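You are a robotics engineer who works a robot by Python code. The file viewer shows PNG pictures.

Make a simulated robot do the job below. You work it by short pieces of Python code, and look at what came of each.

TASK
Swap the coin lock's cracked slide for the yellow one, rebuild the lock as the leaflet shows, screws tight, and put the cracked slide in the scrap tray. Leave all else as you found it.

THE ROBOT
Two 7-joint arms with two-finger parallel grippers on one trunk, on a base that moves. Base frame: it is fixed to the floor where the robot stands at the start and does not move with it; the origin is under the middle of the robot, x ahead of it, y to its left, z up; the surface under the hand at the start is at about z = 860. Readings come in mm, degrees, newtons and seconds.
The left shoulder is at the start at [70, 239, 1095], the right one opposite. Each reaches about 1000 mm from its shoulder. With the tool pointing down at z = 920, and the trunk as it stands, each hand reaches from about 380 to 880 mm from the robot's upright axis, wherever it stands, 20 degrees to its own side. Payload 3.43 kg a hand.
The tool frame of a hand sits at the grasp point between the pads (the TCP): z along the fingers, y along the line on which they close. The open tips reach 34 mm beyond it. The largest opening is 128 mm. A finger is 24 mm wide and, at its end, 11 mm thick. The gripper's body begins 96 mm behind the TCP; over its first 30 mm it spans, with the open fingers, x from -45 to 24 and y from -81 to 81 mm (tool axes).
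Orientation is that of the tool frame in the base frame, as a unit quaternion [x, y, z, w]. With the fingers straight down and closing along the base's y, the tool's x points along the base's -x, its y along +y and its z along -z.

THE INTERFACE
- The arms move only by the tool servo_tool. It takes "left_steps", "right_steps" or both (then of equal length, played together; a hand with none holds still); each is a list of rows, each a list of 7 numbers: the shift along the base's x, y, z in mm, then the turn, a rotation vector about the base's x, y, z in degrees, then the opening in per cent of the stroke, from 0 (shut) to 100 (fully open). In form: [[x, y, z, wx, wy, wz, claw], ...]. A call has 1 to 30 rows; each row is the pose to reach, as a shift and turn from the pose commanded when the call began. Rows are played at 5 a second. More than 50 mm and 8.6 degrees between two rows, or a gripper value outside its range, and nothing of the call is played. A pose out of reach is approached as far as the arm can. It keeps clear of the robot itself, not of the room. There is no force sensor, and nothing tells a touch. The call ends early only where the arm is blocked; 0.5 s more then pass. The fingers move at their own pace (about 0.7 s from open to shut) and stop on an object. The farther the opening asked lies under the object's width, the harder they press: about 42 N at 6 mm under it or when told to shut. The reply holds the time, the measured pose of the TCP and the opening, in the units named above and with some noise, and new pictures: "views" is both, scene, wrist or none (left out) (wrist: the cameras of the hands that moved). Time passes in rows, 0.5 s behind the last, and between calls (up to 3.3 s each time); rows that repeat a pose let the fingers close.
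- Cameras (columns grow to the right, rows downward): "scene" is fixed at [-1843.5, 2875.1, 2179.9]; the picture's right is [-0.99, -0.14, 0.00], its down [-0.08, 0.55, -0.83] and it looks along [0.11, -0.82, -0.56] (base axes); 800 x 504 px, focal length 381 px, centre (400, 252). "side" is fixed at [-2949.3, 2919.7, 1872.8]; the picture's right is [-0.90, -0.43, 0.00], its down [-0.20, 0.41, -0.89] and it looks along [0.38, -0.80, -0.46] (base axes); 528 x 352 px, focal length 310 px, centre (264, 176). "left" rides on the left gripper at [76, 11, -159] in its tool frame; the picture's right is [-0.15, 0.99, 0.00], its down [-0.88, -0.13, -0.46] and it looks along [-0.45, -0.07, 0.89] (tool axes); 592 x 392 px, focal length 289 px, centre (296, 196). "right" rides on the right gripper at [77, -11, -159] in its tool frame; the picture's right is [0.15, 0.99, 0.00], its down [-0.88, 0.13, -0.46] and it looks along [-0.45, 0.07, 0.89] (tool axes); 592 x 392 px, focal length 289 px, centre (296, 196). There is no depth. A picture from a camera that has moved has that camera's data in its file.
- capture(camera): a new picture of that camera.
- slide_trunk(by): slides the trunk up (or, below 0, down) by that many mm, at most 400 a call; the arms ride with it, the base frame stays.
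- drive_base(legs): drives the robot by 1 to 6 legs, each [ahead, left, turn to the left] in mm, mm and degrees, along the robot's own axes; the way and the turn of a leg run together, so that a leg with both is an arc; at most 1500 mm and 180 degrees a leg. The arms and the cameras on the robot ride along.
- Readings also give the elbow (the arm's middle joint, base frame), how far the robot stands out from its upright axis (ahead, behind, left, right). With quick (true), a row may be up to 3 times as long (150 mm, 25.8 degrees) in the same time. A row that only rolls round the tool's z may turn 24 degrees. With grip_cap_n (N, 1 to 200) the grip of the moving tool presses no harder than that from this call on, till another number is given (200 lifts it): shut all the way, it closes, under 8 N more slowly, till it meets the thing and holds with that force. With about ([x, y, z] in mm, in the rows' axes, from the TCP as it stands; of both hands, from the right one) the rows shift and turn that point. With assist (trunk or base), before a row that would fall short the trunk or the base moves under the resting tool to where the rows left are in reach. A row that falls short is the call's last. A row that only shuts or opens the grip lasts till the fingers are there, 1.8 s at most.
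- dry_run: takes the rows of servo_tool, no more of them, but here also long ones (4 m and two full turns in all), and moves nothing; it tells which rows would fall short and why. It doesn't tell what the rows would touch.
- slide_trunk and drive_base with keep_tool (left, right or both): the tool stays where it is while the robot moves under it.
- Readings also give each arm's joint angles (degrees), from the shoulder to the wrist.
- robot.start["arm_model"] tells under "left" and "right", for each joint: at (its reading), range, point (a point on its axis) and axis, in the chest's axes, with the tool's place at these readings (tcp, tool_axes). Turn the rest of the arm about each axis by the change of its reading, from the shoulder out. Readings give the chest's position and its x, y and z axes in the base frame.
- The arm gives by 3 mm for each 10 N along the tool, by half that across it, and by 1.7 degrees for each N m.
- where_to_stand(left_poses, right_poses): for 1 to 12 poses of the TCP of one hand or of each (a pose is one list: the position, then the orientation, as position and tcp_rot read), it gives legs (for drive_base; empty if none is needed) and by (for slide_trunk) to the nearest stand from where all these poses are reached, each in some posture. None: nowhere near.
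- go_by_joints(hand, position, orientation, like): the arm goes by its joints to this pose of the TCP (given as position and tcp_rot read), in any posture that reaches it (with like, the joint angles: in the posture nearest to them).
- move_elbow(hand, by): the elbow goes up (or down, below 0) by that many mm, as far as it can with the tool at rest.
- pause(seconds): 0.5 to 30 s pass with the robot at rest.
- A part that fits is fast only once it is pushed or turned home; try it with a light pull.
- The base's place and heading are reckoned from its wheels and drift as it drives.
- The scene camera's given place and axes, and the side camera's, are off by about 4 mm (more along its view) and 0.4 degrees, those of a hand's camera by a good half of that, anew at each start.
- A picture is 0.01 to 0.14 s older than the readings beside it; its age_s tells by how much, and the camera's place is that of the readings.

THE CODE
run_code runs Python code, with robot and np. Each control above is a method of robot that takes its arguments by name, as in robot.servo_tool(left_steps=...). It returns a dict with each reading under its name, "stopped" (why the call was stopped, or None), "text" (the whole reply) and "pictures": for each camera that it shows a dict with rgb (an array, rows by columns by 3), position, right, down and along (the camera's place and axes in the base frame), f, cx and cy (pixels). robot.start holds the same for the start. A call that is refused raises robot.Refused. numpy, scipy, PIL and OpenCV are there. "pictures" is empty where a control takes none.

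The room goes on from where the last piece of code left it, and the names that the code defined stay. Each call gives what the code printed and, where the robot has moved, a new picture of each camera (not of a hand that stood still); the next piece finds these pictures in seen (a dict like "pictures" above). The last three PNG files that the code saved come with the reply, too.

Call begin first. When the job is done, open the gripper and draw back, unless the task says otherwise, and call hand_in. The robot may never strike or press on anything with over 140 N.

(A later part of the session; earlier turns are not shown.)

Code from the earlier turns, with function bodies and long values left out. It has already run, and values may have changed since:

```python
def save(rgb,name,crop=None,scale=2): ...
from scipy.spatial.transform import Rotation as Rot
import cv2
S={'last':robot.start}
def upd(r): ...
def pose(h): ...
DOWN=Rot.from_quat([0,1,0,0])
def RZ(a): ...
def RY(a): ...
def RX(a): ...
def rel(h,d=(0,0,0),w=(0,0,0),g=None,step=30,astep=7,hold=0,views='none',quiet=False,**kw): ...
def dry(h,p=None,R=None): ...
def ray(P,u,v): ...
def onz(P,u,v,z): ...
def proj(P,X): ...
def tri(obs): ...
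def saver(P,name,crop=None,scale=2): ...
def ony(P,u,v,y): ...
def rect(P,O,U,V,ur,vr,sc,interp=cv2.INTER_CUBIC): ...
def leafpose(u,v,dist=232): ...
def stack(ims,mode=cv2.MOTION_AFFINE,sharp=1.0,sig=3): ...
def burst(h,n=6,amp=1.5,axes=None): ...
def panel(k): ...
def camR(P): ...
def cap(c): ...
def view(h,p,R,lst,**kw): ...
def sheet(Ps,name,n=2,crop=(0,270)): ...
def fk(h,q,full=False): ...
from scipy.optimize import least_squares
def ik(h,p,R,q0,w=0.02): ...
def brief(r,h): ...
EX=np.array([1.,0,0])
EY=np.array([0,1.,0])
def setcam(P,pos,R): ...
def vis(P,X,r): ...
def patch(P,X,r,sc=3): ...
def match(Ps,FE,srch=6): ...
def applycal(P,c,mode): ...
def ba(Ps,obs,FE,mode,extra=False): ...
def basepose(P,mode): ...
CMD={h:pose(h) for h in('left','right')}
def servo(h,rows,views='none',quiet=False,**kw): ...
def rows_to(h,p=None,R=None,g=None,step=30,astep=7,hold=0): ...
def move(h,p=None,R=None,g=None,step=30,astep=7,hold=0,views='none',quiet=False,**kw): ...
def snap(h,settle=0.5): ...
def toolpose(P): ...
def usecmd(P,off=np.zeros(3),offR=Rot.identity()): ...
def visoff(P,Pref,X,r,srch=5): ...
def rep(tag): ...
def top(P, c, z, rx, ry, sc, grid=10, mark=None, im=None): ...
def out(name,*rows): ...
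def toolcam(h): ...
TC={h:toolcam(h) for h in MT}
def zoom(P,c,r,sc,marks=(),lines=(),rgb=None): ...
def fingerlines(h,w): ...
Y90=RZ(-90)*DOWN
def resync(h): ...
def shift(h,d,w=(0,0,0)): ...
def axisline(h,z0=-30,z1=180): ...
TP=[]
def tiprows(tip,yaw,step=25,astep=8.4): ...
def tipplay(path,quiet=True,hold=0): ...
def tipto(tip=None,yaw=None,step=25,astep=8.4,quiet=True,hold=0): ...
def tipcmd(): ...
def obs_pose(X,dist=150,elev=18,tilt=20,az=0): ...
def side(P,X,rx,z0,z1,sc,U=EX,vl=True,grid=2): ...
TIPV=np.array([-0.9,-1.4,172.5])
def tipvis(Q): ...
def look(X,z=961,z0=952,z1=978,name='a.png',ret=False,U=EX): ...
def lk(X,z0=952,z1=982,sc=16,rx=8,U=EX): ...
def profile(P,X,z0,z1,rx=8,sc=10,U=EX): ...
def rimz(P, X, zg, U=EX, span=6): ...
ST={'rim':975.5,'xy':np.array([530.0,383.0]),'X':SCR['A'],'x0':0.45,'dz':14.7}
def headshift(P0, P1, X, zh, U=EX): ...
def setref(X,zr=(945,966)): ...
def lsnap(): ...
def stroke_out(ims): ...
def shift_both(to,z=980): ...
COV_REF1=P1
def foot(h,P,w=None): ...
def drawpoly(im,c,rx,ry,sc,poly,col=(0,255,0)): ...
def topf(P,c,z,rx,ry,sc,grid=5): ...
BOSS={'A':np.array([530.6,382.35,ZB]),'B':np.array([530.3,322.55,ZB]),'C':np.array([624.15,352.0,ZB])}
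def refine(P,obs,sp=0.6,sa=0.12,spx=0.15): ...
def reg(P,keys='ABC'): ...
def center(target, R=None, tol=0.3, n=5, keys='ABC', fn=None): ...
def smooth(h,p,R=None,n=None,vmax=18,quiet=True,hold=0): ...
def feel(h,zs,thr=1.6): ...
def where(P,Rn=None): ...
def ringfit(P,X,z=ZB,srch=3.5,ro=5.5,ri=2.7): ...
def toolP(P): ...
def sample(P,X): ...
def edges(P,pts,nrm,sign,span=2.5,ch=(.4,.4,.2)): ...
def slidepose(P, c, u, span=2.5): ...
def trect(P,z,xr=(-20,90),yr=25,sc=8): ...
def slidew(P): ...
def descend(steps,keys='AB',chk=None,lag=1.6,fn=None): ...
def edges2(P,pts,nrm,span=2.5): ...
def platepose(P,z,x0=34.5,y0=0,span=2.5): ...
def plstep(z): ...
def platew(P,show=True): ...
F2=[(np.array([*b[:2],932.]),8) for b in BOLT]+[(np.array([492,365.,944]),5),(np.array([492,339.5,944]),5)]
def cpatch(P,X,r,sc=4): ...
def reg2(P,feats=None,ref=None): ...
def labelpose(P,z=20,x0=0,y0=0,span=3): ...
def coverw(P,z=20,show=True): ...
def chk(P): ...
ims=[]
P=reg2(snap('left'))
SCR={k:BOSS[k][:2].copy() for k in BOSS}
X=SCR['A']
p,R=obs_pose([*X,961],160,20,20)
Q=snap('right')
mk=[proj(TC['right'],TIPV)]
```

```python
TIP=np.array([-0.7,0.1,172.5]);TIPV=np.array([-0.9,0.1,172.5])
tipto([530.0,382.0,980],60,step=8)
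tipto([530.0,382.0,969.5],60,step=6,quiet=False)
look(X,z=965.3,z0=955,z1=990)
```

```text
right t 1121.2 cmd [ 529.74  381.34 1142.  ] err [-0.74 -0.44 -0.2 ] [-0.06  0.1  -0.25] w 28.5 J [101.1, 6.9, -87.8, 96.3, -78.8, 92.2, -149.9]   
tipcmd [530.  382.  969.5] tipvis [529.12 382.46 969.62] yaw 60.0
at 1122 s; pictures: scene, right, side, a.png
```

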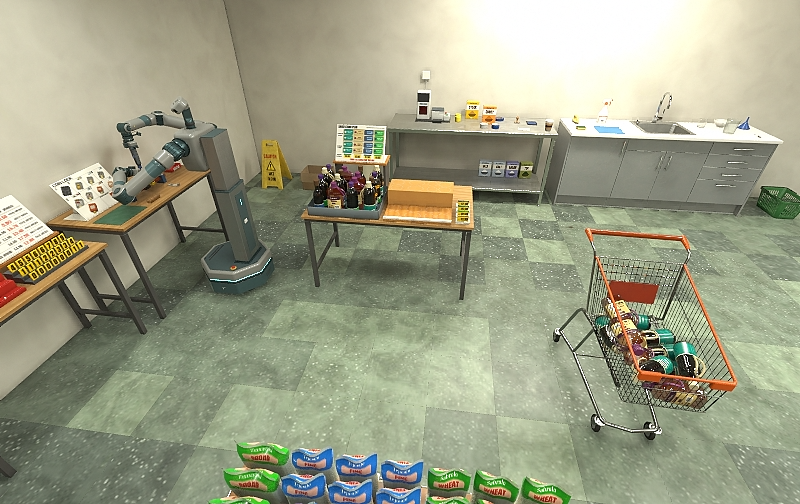

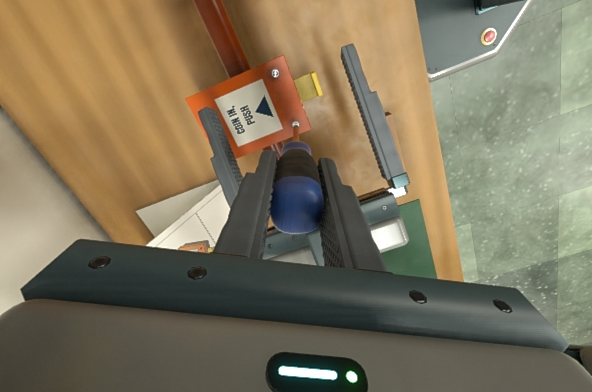

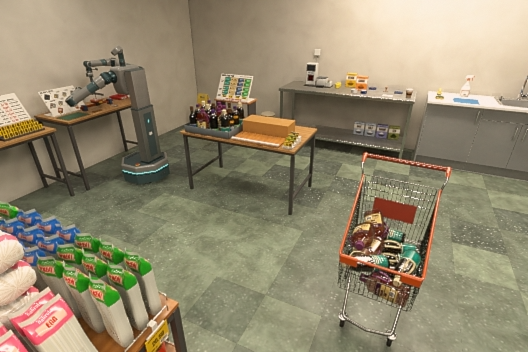

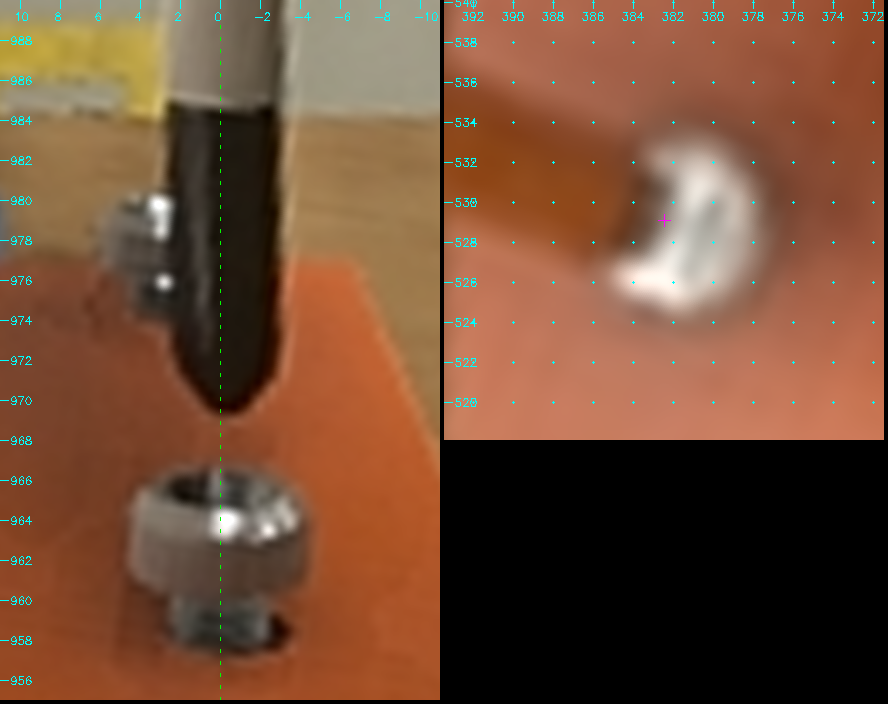

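```python
setref(X);ims=[]
def rs(zg):
    P=lsnap();r=rimz(P,X,zg);ims.append(side(P,X,7,954,988,10));return np.round(r,2)
tipto([530.1,381.2,960.5],60,step=3,quiet=False);print(rs(977))
tipto([530.0,381.8,960.3],-30,quiet=False);print(rs(977))
tipto([529.8,382.0,960.0],-120,quiet=False);print(rs(977))
tipto([529.8,382.0,959.8],-210,quiet=False);print(rs(977))
out('a.png',ims)
```

```text
right t 1123.1 cmd [ 529.84  380.54 1133.  ] err [-1.24  1.06  2.3 ] [-0.04 -0.16 -0.1 ] w 28.5 J [100.5, 7.0, -88.2, 96.7, -79.5, 91.7, -149.7]   
[977.5   0.1]
right t 1126.4 cmd [ 529.34  382.06 1132.8 ] err [0.86 1.64 3.1 ] [-0.19  0.17 -0.27] w 28.5 J [105.0, 6.4, -94.4, 96.2, -75.5, 86.0, -61.0]   
[977.3   0.1]
right t 1129.7 cmd [ 530.06  382.66 1132.5 ] err [-0.56  0.64  1.6 ] [-0.21  0.14  0.  ] w 28.5 J [112.0, 5.4, -103.2, 96.1, -69.0, 77.6, 26.2]   
[977.    0.1]
right t 1133.0 cmd [ 530.46  381.74 1132.3 ] err [-1.26  1.06  1.6 ] [-0.53 -0.21 -0.13] w 28.5 J [121.4, 2.0, -115.4, 96.3, -58.8, 66.5, 110.7]   
[976.9   0. ]
at 1133 s; pictures: scene, right, side, a.png
```

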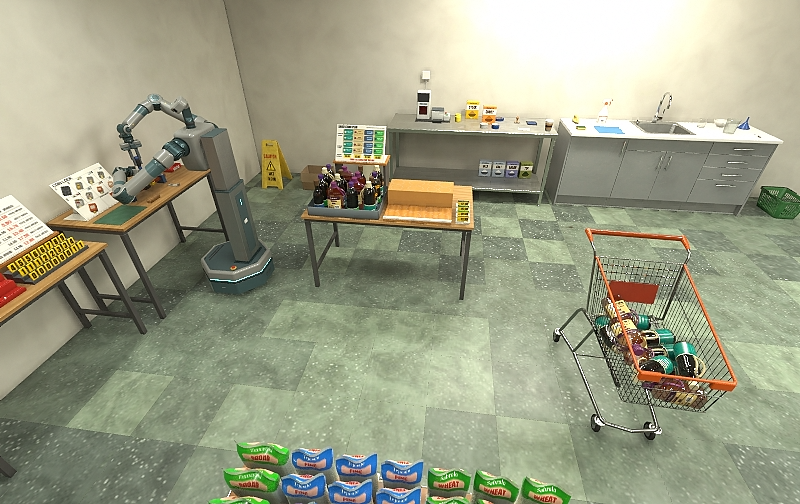

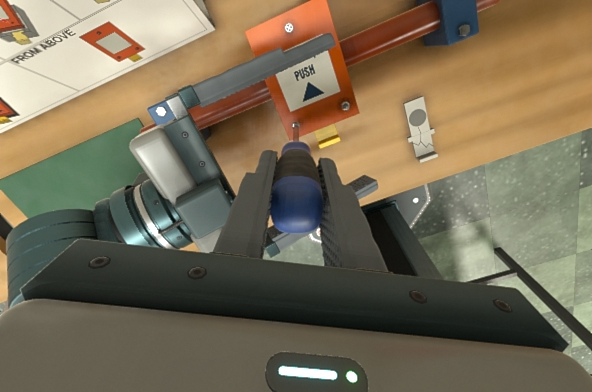

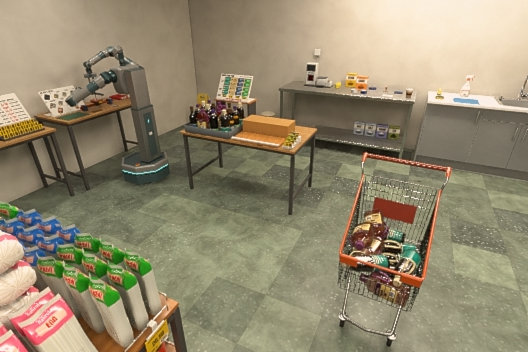

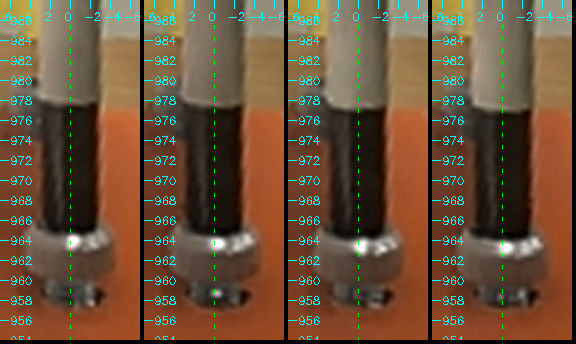

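```python
def regrip(a0=63,press=2.3):
    X=ST['X'];xy=ST['xy'];zt=ST['rim']-ST['dz']
    tipto([*xy,zt+6.5],step=4)
    tipto([*xy,zt+6.5],a0);P=lsnap();r1=rimz(P,X,ST['rim']+6);ims.append(side(P,X,7,954,988,10))
    dx=ST['x0']-r1[1]
    tipto([xy[0]+np.clip(dx,-1.5,1.5),xy[1],zt-press],step=3);P=lsnap();r2=rimz(P,X,ST['rim'])
    print('rewound',np.round(r1,2),'in',np.round(r2,2),end=' ')
    return r2
def stroke_in():
    X=ST['X'];xy=ST['xy'];zt=ST['rim']-ST['dz']
    r2=regrip()
    if r2[0]-ST['rim']>1.6: print('not seated');return False
    r=tipto([*xy,zt-2.9],-210);P=lsnap();r3=rimz(P,X,ST['rim']);ims.append(side(P,X,7,954,988,10))
    print('end',np.round(r3,2),r['err'],r['right_width'])
    d=ST['rim']-r3[0];ST['rim']=r3[0]
    return 0.3<d<0.95 and abs(r3[1]-ST['x0'])<0.8
ST.update(rim=976.9,x0=0.05,X=X,xy=np.array([530.1,381.8]),dz=14.8)
ims=[]
for i in range(3):
    if not stroke_in(): break
out('a.png',ims)
```

```text
rewound [983.7   0.3] in [977.     0.25] end [976.3   0. ] [-0.86 -0.04  2.6 ] 28.5
rewound [982.4   0. ] in [976.3    0.15] end [975.6    0.15] [0.94 0.46 3.  ] 28.5
rewound [981.6    0.45] in [975.7    0.05] end [975.     0.05] [-0.06  2.46  2.  ] 28.5
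at 1190 s; pictures: scene, side, a.png
```

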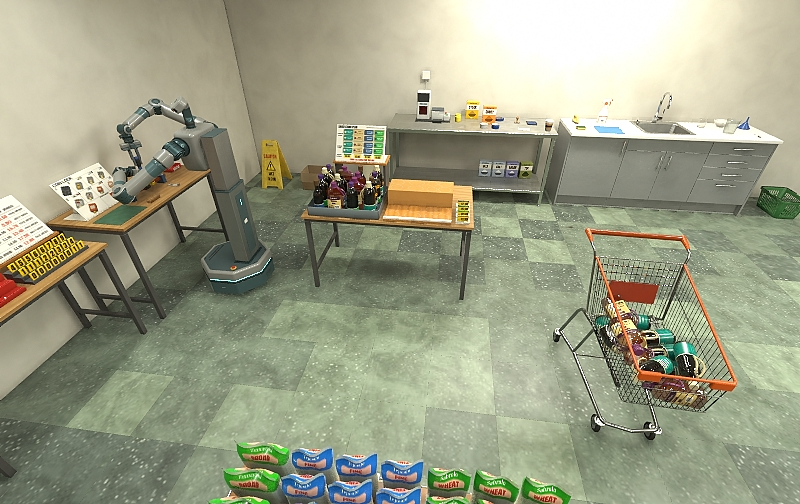

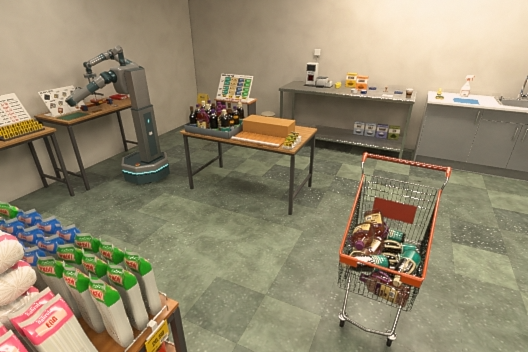

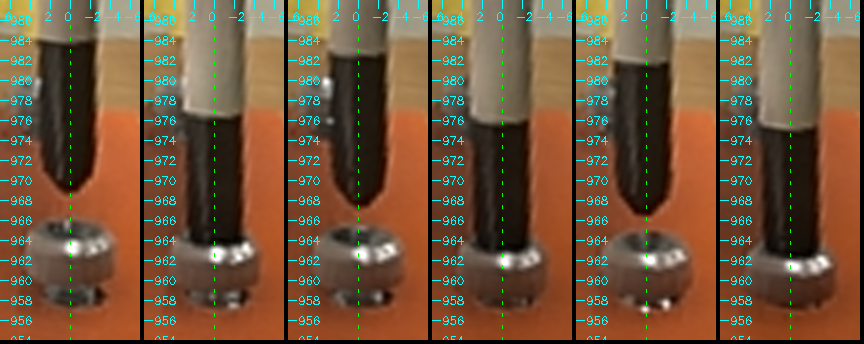

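```python
ims=[]
regrip(63,3.5);print()
def tstep(a,z,keep=True):
    r=tipto([*ST['xy'],z],a);P=lsnap();q=rimz(P,ST['X'],ST['rim'])
    Q=snap('right',0);ea=(toolpose(Q)[1]*CMD['right'][1].inv()).as_rotvec(degrees=True)
    if keep: ims.append(side(P,ST['X'],7,954,988,10))
    print('yaw',a,'rim',np.round(q,2),'err',r['err'],'ang',ea,'w',S['last']['right_width'])
    return q,ea,S['last']['right_width']
zt=974.5-ST['dz']-3.8
for a in (20,-30,-70,-100,-125,-145,-160,-175,-190,-205):
    q,ea,w=tstep(a,zt)
    if ea[2]>0.45 or w>28.9 or q[0]>ST['rim']+0.25: break
    ST['rim']=min(ST['rim'],q[0])
out('a.png',ims)
```

```text
rewound [981.3  -0.6] in [975.1    0.25] 
yaw 20 rim [975.    0.3] err [0.12 0.43 3.9 ] ang [ 0.03  0.28 -0.34] w 28.5
yaw -30 rim [974.9  -0.1] err [-0.74  1.64  3.6 ] ang [ 0.05  0.02 -0.31] w 28.5
yaw -70 rim [974.7   0.3] err [-0.77  0.88  4.3 ] ang [ 0.27  0.27 -0.23] w 28.5
yaw -100 rim [974.6   0. ] err [0.88 1.69 4.2 ] ang [-0.15 -0.09  0.01] w 28.5
yaw -125 rim [974.6   0. ] err [0.08 1.97 4.9 ] ang [-0.05  0.02  0.01] w 28.5
yaw -145 rim [974.5   -0.15] err [-0.62  2.32  4.9 ] ang [-0.25 -0.2  -0.15] w 28.5
yaw -160 rim [974.5   0.3] err [-0.32  2.47  4.9 ] ang [-0.39 -0.05  0.  ] w 28.5
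yaw -175 rim [974.5   0. ] err [0.01 2.44 4.8 ] ang [-0.27 -0.11  0.01] w 28.5
yaw -190 rim [974.5   0. ] err [0.39 1.62 3.3 ] ang [-0.16 -0.08 -0.3 ] w 28.5
yaw -205 rim [974.5    0.05] err [0.22 1.41 3.3 ] ang [-0.07 -0.07 -0.03] w 28.5
at 1219 s; pictures: scene, right, side, a.png
```

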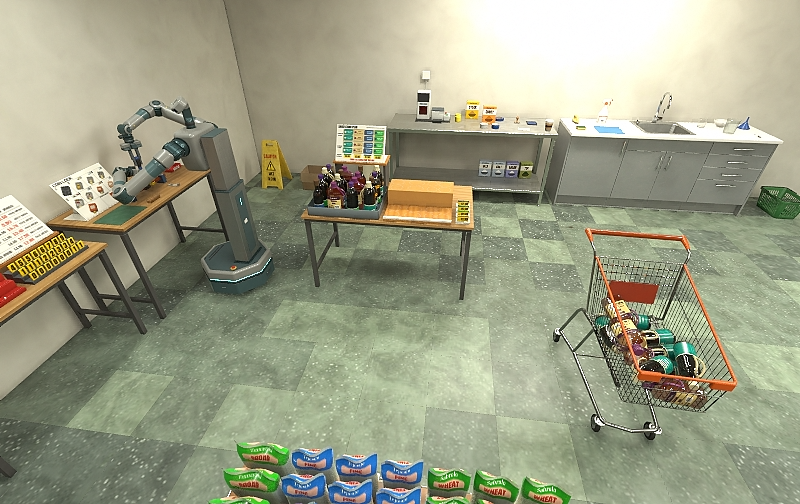

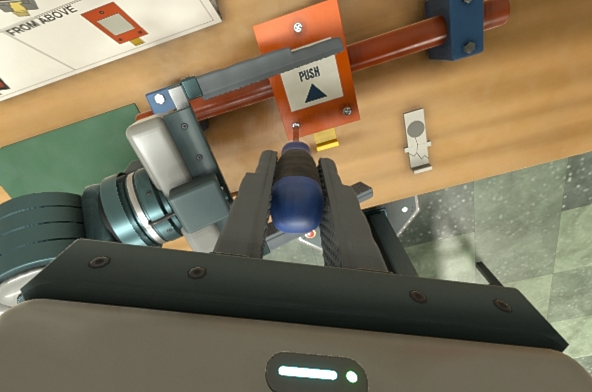

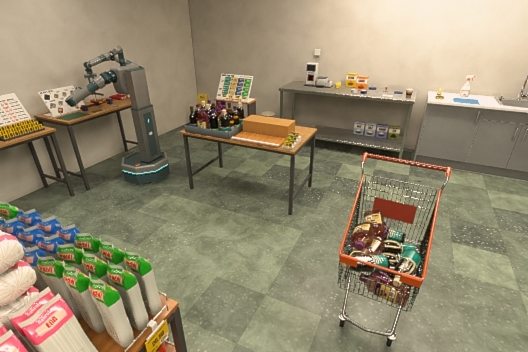

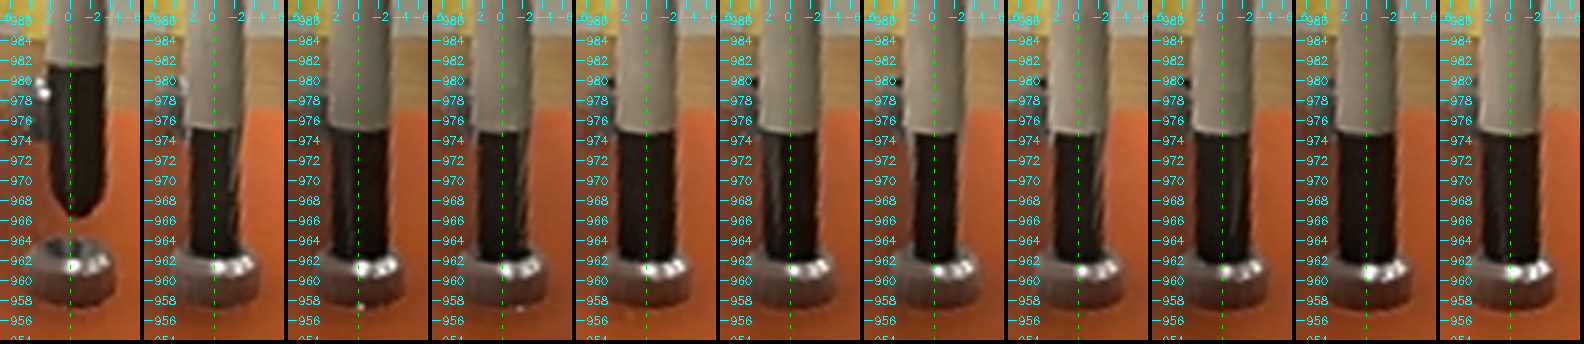

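```python
ims=[]
for a in (-217,-229,-241,-253):
    q,ea,w=tstep(a,zt);print(S['last']['right_joint angles'])
    if ea[2]>0.45 or w>28.9 or q[0]>ST['rim']+0.25: break
out('a.png',ims)
```

```text
yaw -217 rim [974.5   0. ] err [0.58 0.14 4.9 ] ang [-0.02 -0.04 -0.04] w 28.5
[114.7, 4.9, -107.0, 96.6, -66.6, 73.9, 121.8]
yaw -229 rim [974.4  -0.3] err [1.17 0.26 4.9 ] ang [-0.17  0.18 -0.  ] w 28.5
[115.7, 4.5, -108.4, 96.2, -65.1, 72.8, 132.8]
yaw -241 rim [974.4    0.05] err [0.17 1.86 4.5 ] ang [-0.38  0.02 -0.22] w 28.5
[117.0, 3.9, -110.0, 96.3, -63.8, 71.4, 144.5]
yaw -253 rim [974.3   0.4] err [0.5  1.64 4.4 ] ang [-0.29  0.19 -0.34] w 28.5
[118.1, 3.5, -111.6, 96.2, -62.3, 70.0, 155.6]
at 1225 s; pictures: scene, right, side, a.png
```

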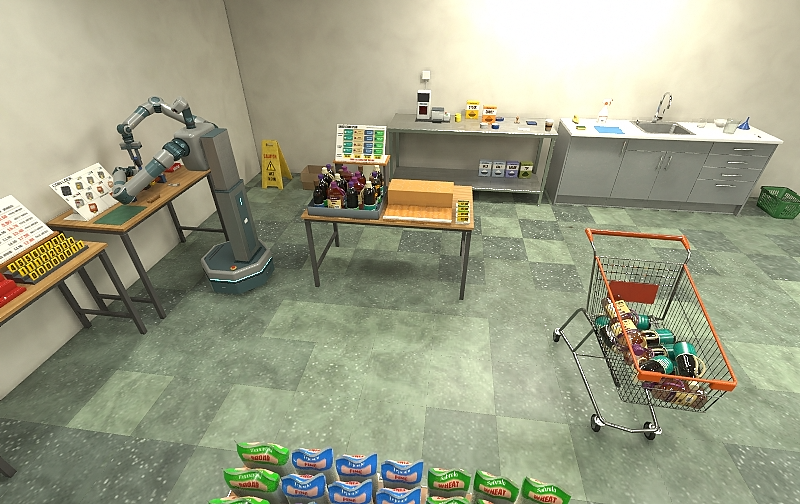

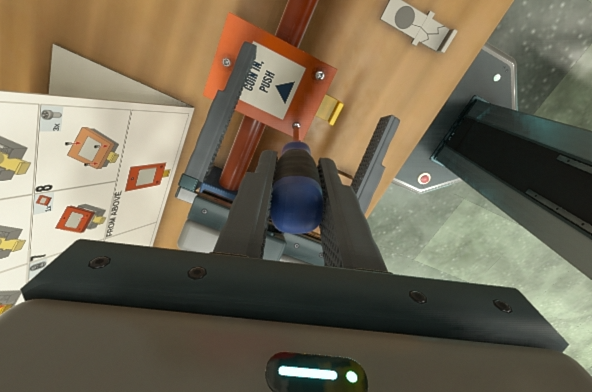

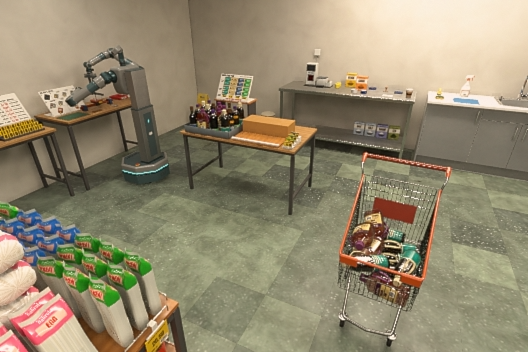

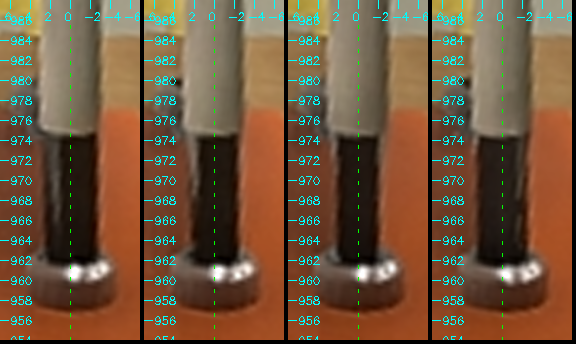

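```python
ims=[];ST['rim']=974.3;ST['xy']=np.array([530.3,382.4])
regrip(20,3.8);print()
for a in range(10,-101,-10):
    q,ea,w=tstep(a,zt)
    if ea[2]>0.45 or w>28.9 or q[0]>ST['rim']+0.35: break
out('a.png',ims)
```

```text
rewound [980.8   0.8] in [974.3   0.3] 
yaw 10 rim [974.3   0. ] err [0.27 1.42 3.2 ] ang [-0.27  0.18  0.02] w 28.5
yaw 0 rim [974.3    0.05] err [0.5 1.2 4.2] ang [-0.01  0.26 -0.07] w 28.5
yaw -10 rim [974.2    0.05] err [0.01 1.28 4.2 ] ang [-0.17  0.2  -0.02] w 28.5
yaw -20 rim [974.2   0.1] err [0.19 1.25 3.5 ] ang [-0.33  0.36 -0.05] w 28.5
yaw -30 rim [974.2    0.15] err [0.46 0.64 3.5 ] ang [-0.11  0.31 -0.2 ] w 28.5
yaw -40 rim [974.2   -0.05] err [0.3  0.13 3.3 ] ang [-0.05  0.36 -0.04] w 28.5
yaw -50 rim [974.2  -0.3] err [ 0.03 -0.17  3.3 ] ang [0.13 0.23 0.16] w 28.5
yaw -60 rim [974.2    0.05] err [-0.66  0.84  4.7 ] ang [ 0.01 -0.06 -0.28] w 28.5
yaw -70 rim [974.2   0.3] err [1.33 0.58 3.5 ] ang [ 0.07  0.19 -0.18] w 28.5
yaw -80 rim [974.1   0. ] err [0.02 1.23 3.9 ] ang [-0.2   0.22  0.26] w 28.5
yaw -90 rim [974.1   0. ] err [-0.8  2.2  5.1] ang [-0.11 -0.1  -0.12] w 28.5
yaw -100 rim [974.1    0.05] err [0.98 1.09 4.3 ] ang [-0.38 -0.17 -0.04] w 28.5
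at 1253 s; pictures: scene, right, side, a.png
```

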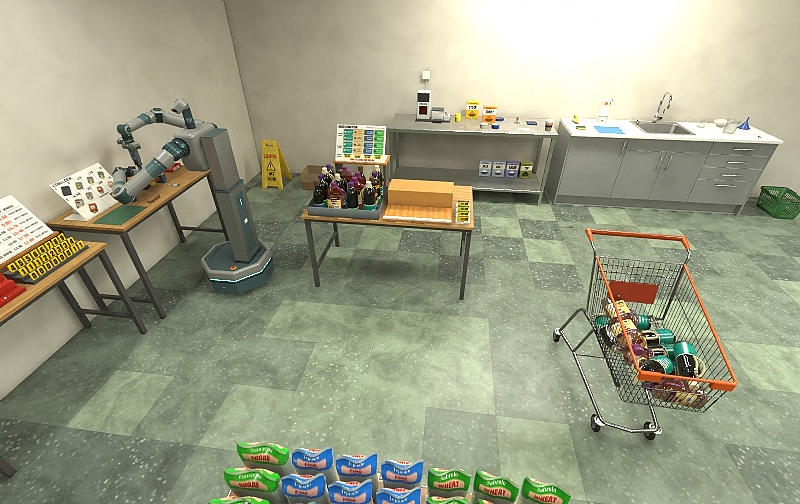

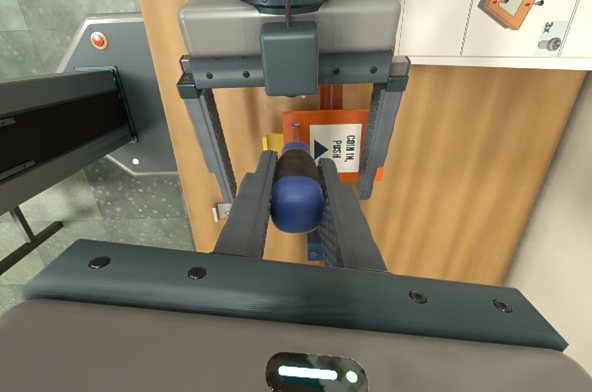

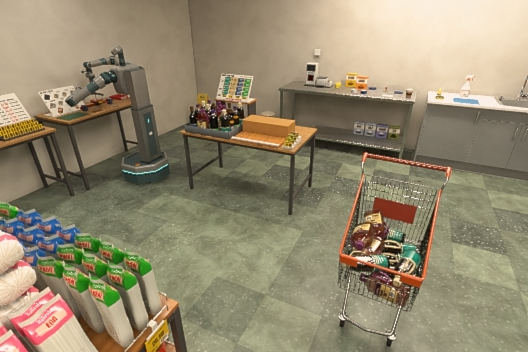

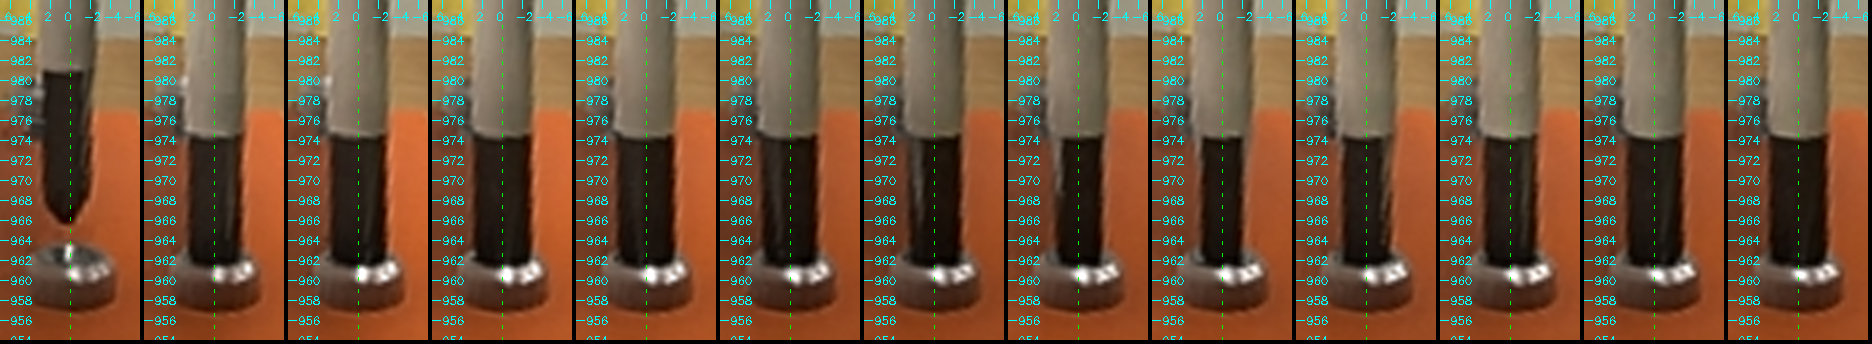

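```python
GM=np.zeros((392,592),np.uint8);GM[6:235,6:586]=255
cv2.fillPoly(GM,[np.array([(200,260),(250,140),(282,112),(310,112),(345,150),(400,270)])],0)
def gray(P): return cv2.cvtColor(np.asarray(P['rgb']).astype(np.uint8),cv2.COLOR_RGB2GRAY)
def relyaw(Q0,Q1):
    # true turn about z between two right-camera pictures, minus the commanded one
    A=usecmd(dict(Q0));B=usecmd(dict(Q1))
    g0,g1=gray(Q0),gray(Q1)
    p0=cv2.goodFeaturesToTrack(g0,300,0.02,5,mask=GM).reshape(-1,2)
    Xs=np.array([onz(A,u+.5,v+.5,920) for u,v in p0]);gs=(proj(B,Xs)-.5).astype(np.float32)
    p1,st,_=cv2.calcOpticalFlowPyrLK(g0,g1,p0,gs.copy(),winSize=(11,11),maxLevel=1,flags=cv2.OPTFLOW_USE_INITIAL_FLOW)
    ok=st.ravel()>0;p0,p1=p0[ok]+.5,p1[ok]+.5
    D=np.array([ray(A,u,v)[1] for u,v in p0]);o=A['position'];X0=o+D*((860-o[2])/D[:,2])[:,None]
    X0[X0[:,0]<315]=(o+D*((200-o[2])/D[:,2])[:,None])[X0[:,0]<315]
    near=(abs(X0[:,0]-570)<110)&(X0[:,1]>140)&(X0[:,1]<640);X0[near]=(o+D*((965-o[2])/D[:,2])[:,None])[near]
    pb,Rb=B['position'].copy(),camR(B)
    def f(x):
        setcam(B,pb+x[:3],Rot.from_rotvec(x[3:],degrees=True)*Rb);return np.r_[np.ravel(proj(B,X0)-p1),x[:3]*0.05]
    s=least_squares(f,np.zeros(6),loss='soft_l1',f_scale=0.15);return s.x,len(p0),np.median(abs(s.fun))
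Q0=snap('right')
tipto([*ST['xy'],966],step=3);Q1=snap('right');P=lsnap()
print(relyaw(Q0,Q1))
out('a.png',[zoom(q,(296,170),(45,65),6) for q in(Q0,Q1)]+[side(P,X,11,952,978,20)])
```

```text
(array([-0.81, -1.95,  0.07,  0.43, -0.04, -0.02]), 216, np.float64(0.4623000733567437))
at 1256 s; pictures: scene, right, side, a.png
```

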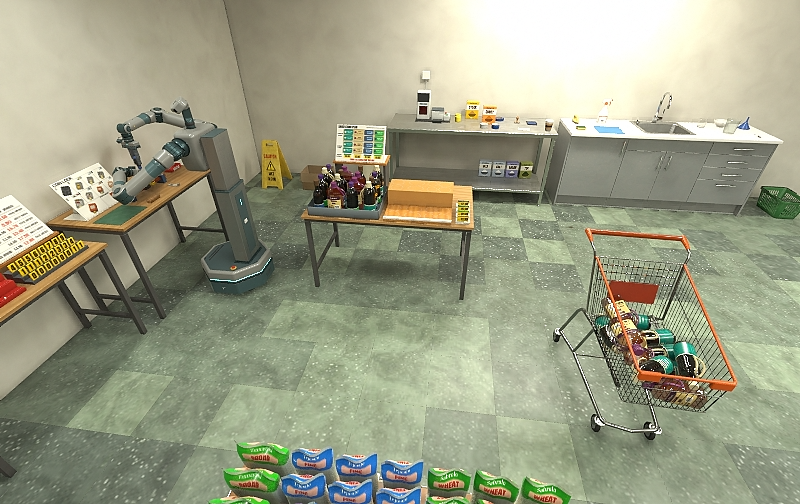

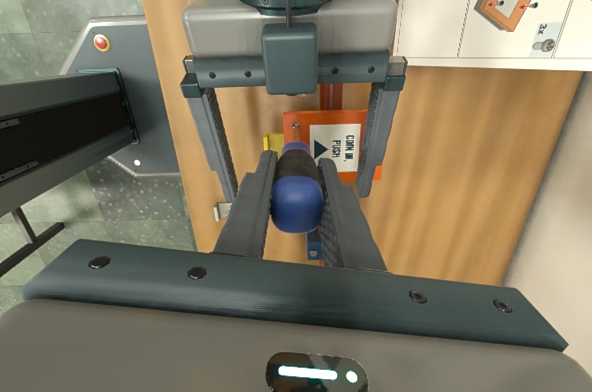

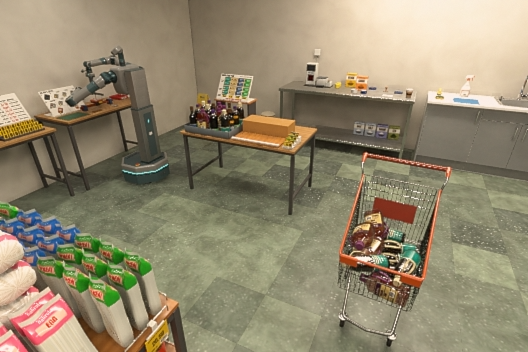

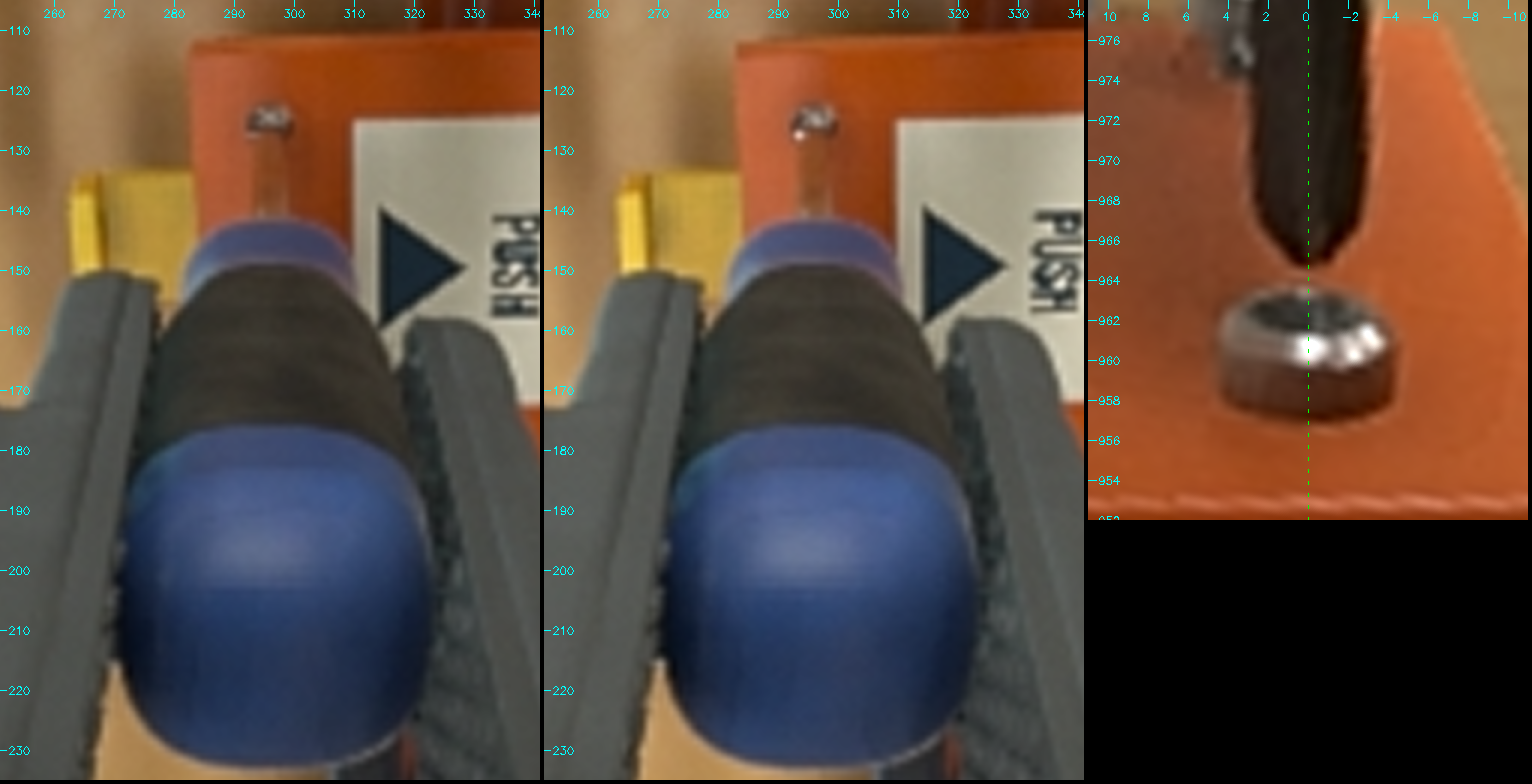

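```python
ims=[]
tipto([*ST['xy'],zt],-99,step=3);P=lsnap();print(rimz(P,X,974.2))
Qp=snap('right');acc=0
for a in range(-108,-190,-8):
    q,ea,w=tstep(a,zt);Q=snap('right',0);x,n,md=relyaw(Qp,Q);Qp=Q;acc+=x[5];print('     vis',round(x[5],2),'acc',round(acc,2),round(md,2))
    if ea[2]>0.45 or w>28.9 or q[0]>ST['rim']+0.25 or x[5]>0.3: break
out('a.png',ims)
```

```text
(np.float64(974.2), np.float64(0.15000000000000036))
yaw -108 rim [974.2    0.05] err [-0.62  0.4   3.4 ] ang [-0.19 -0.03 -0.16] w 28.5
     vis -0.1 acc -0.1 1.84
yaw -116 rim [974.1   0.2] err [-0.02  0.33  3.4 ] ang [-0.21  0.01 -0.11] w 28.5
     vis -0.33 acc -0.43 0.92
yaw -124 rim [974.1    0.15] err [-0.11  0.46  3.4 ] ang [-0.22 -0.11 -0.02] w 28.5
     vis -0.23 acc -0.66 1.09
yaw -132 rim [974.2  -0.3] err [-0.49  0.21  3.4 ] ang [-0.28 -0.28 -0.1 ] w 28.5
     vis -0.45 acc -1.11 0.93
yaw -140 rim [974.2  -0.1] err [-0.47  0.07  3.4 ] ang [-0.35 -0.08 -0.04] w 28.5
     vis -0.49 acc -1.6 1.48
yaw -148 rim [974.1    0.15] err [-0.44  0.94  4.2 ] ang [-0.27 -0.04  0.09] w 28.5
     vis -0.62 acc -2.22 1.53
yaw -156 rim [974.1   0.3] err [-0.5   0.82  4.2 ] ang [-0.22 -0.09  0.02] w 28.5
     vis -0.37 acc -2.58 1.66
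yaw -164 rim [974.1    0.65] err [-0.35  1.11  4.2 ] ang [-0.33  0.1   0.35] w 28.5
     vis 0.17 acc -2.42 1.64
yaw -172 rim [974.1   0.2] err [-0.48  0.9   4.2 ] ang [-0.31 -0.01 -0.07] w 28.5
     vis -0.14 acc -2.56 1.71
yaw -180 rim [974.1   0.2] err [-0.7  1.2  4.2] ang [-0.38 -0.07  0.2 ] w 28.5
     vis 0.54 acc -2.02 1.31
at 1272 s; pictures: scene, right, side, a.png
```

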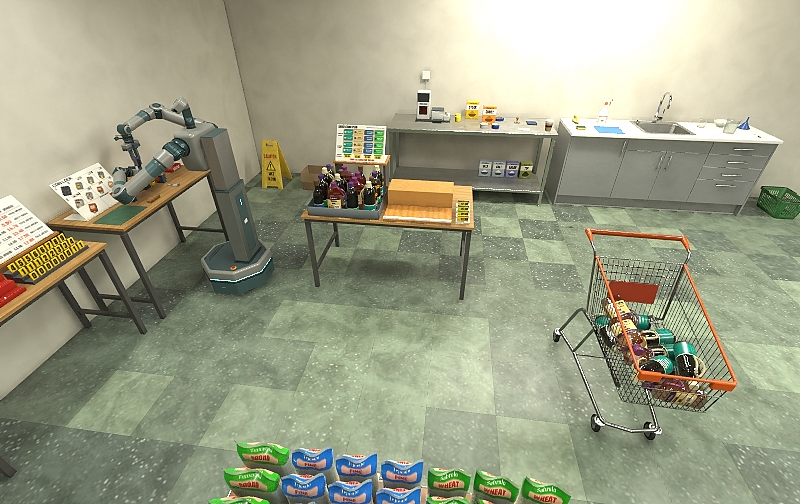

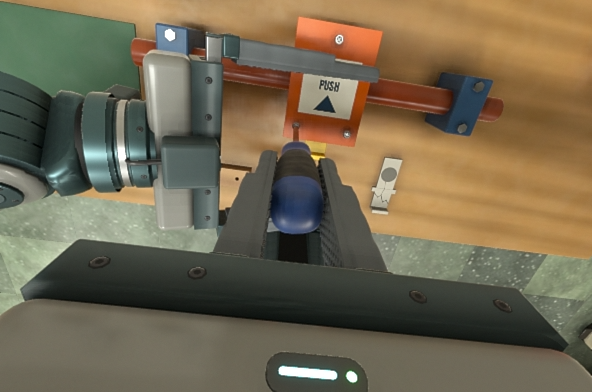

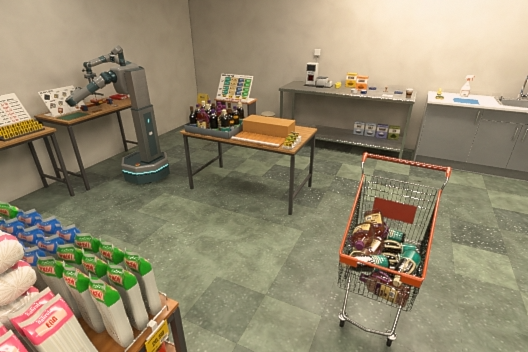

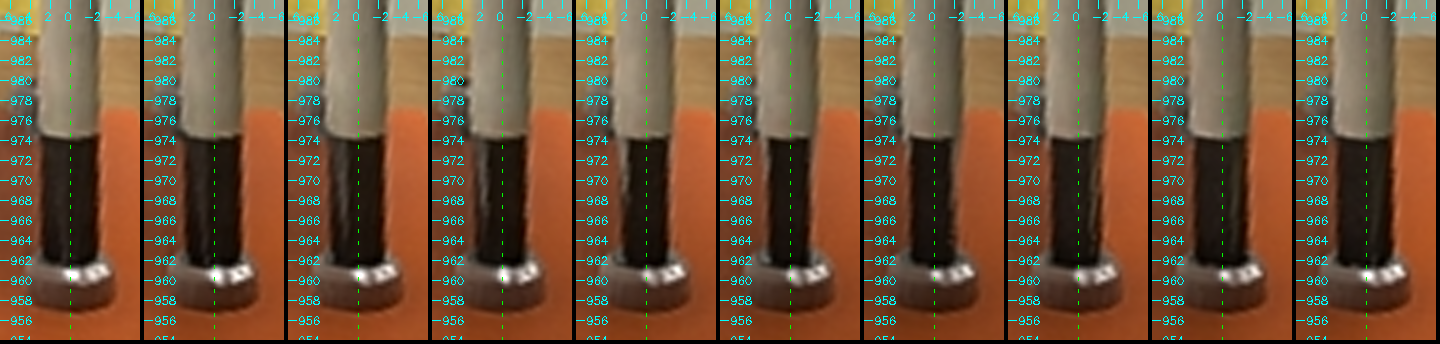

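```python
F3=F2[:4]+[(np.array([560,352,959.]),14),(np.array([580,352,959.]),12),(np.array([441,220,866.5]),16),(np.array([417,457.5,879.]),8)]
def relyaw2(Q0,Q1):
    A=usecmd(dict(Q0));B=usecmd(dict(Q1));obs=[];srch=5
    for Xf,r in F3:
        u,v=proj(A,Xf)
        if not(12<u<580 and 12<v<380) or GM[int(v),int(u)]==0: continue
        c=cv2.matchTemplate(cpatch(B,Xf,r+srch),cpatch(A,Xf,r),cv2.TM_CCOEFF_NORMED);_,mx,_,(a,b)=cv2.minMaxLoc(c)
        if mx<0.9 or not(0<a<c.shape[1]-1 and 0<b<c.shape[0]-1): continue
        da=0.5*(c[b,a-1]-c[b,a+1])/(c[b,a-1]-2*c[b,a]+c[b,a+1]);db=0.5*(c[b-1,a]-c[b+1,a])/(c[b-1,a]-2*c[b,a]+c[b+1,a])
        obs.append((Xf,proj(B,Xf+EX*((a+da)/4-srch)-EY*((b+db)/4-srch))))
    x=refine(B,obs,sp=3,sa=0.6,spx=0.08)
    return x,len(obs),np.round(np.sqrt(np.mean([(proj(B,Xf)-uv)**2 for Xf,uv in obs])),2)
Q0=snap('right')
tipto([*ST['xy'],967],step=3);Q1=snap('right');P=lsnap()
print(relyaw2(Q0,Q1))
tipto([ST['xy'][0]-14,ST['xy'][1],972],step=5);Q2=snap('right');print(relyaw2(Q1,Q2));P2=lsnap()
out('a.png',[zoom(q,(296,170),(45,65),6) for q in(Q0,Q1)]+[top(Q2,X,962,8,8,30,grid=0)],[side(P,X,11,952,978,20),side(P2,X,11,952,978,20)])
```

```text
(array([ 0.41, -0.24, -3.06,  0.11, -0.2 , -0.24]), 6, np.float64(0.07))
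(array([ 0.16,  0.02, -0.16,  0.04,  0.2 ,  0.02]), 4, np.float64(0.05))
at 1277 s; pictures: scene, right, side, a.png
```

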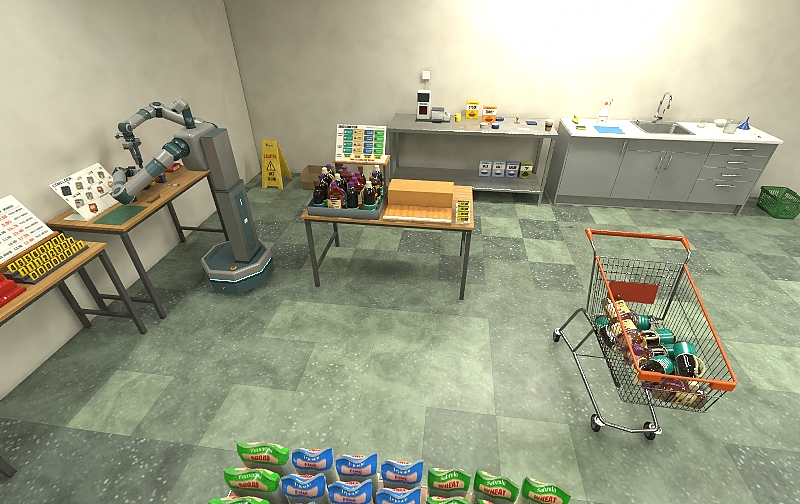

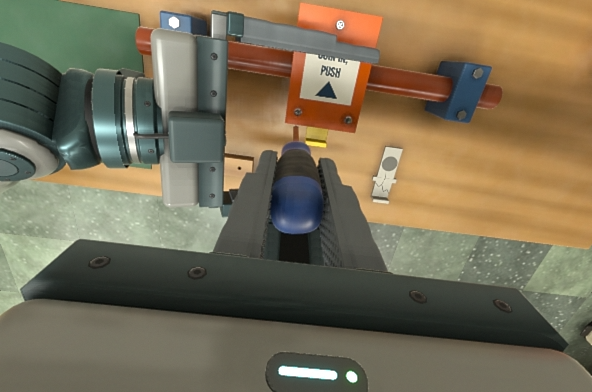

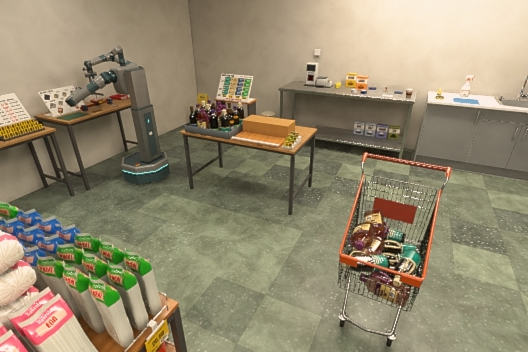

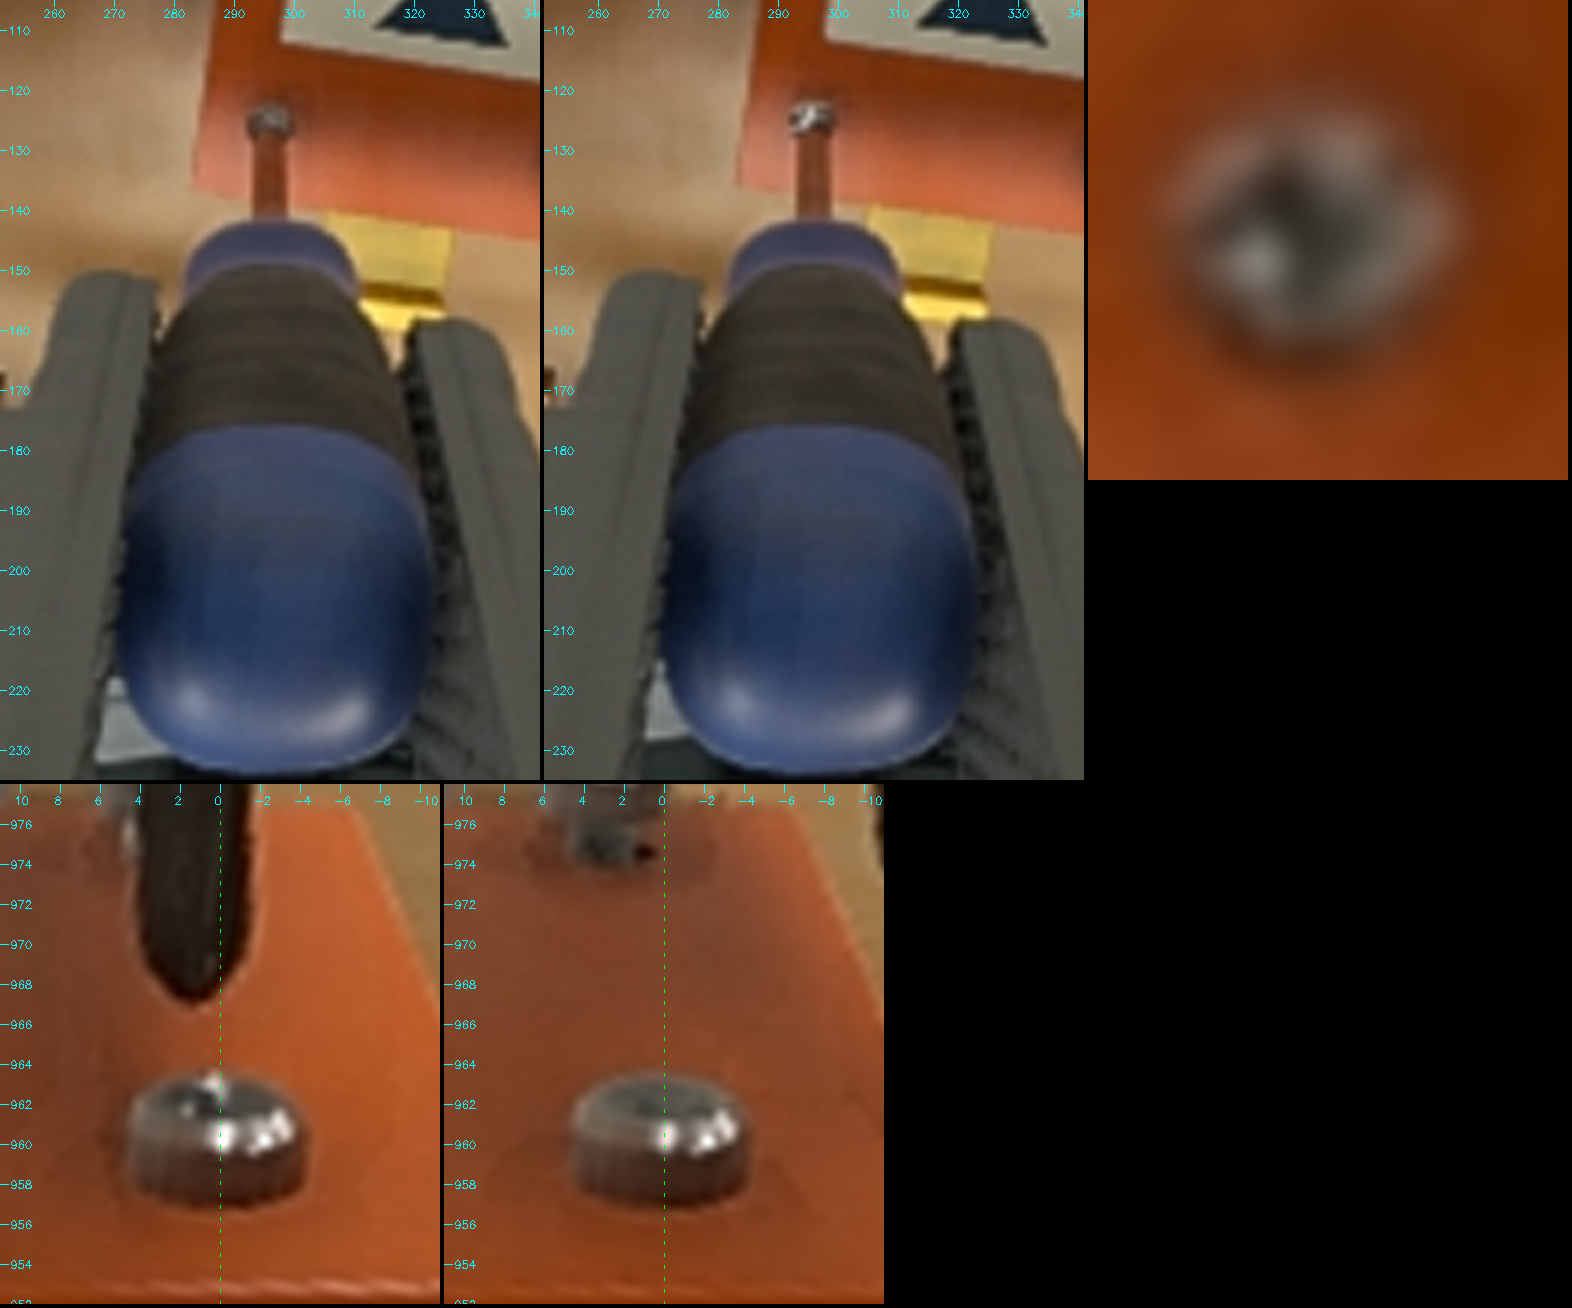

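```python
LOG=[]
def probe(a0,a1,press=4.0):
    xy=ST['xy'];z0=ST['rim']-ST['dz']
    tipto([*xy,z0+7],a0,step=5);P=lsnap();r1=rimz(P,ST['X'],ST['rim']+7);dx=np.clip(ST['x0']-r1[1],-1.5,1.5)
    tipto([xy[0]+dx,xy[1],z0-press],a0,step=3);P=lsnap();r2=rimz(P,ST['X'],ST['rim'])
    tipto(None,a1,astep=4);Pl=lsnap();r3=rimz(Pl,ST['X'],ST['rim']);Q0=snap('right',0)
    ea=(toolpose(Q0)[1]*CMD['right'][1].inv()).as_rotvec(degrees=True);w=S['last']['right_width']
    t=tipcmd();tipto([t[0],t[1],z0+9],step=3);Q1=snap('right');P=lsnap();x=relyaw2(Q0,Q1)
    print(a0,'->',a1,'in',np.round(r2,2),'end',np.round(r3,2),'read',round(ea[2],2),'w',w,'lag',round(-x[0][5],2),'Nm',round(-x[0][5]/1.7,2),'dz',round(x[0][2],1),x[1:])
    LOG.append(P);ims.append(side(P,ST['X'],6,954,967,24));return -x[0][5]/1.7
ims=[side(P,X,6,954,967,24)];LOG.append(P);ST['rim']=974.1
probe(-178,-196);probe(-194,-212)
out('a.png',ims)
print([headshift(LOG[0],q,X,964) for q in LOG])
```

```text
-178 -> -196 in [974.2    0.25] end [974.1    0.25] read -0.12 w 28.5 lag 0.22 Nm 0.13 dz -3.9 (5, np.float64(0.08))
-194 -> -212 in [974.2   0.3] end [974.1   0.3] read 0.04 w 28.5 lag 0.57 Nm 0.33 dz -2.9 (5, np.float64(0.64))
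[array([-0.,  0.,  1.]), array([-0.  ,  0.  ,  0.94]), array([0.12, 0.  , 0.93])]
at 1293 s; pictures: scene, right, side, a.png
```

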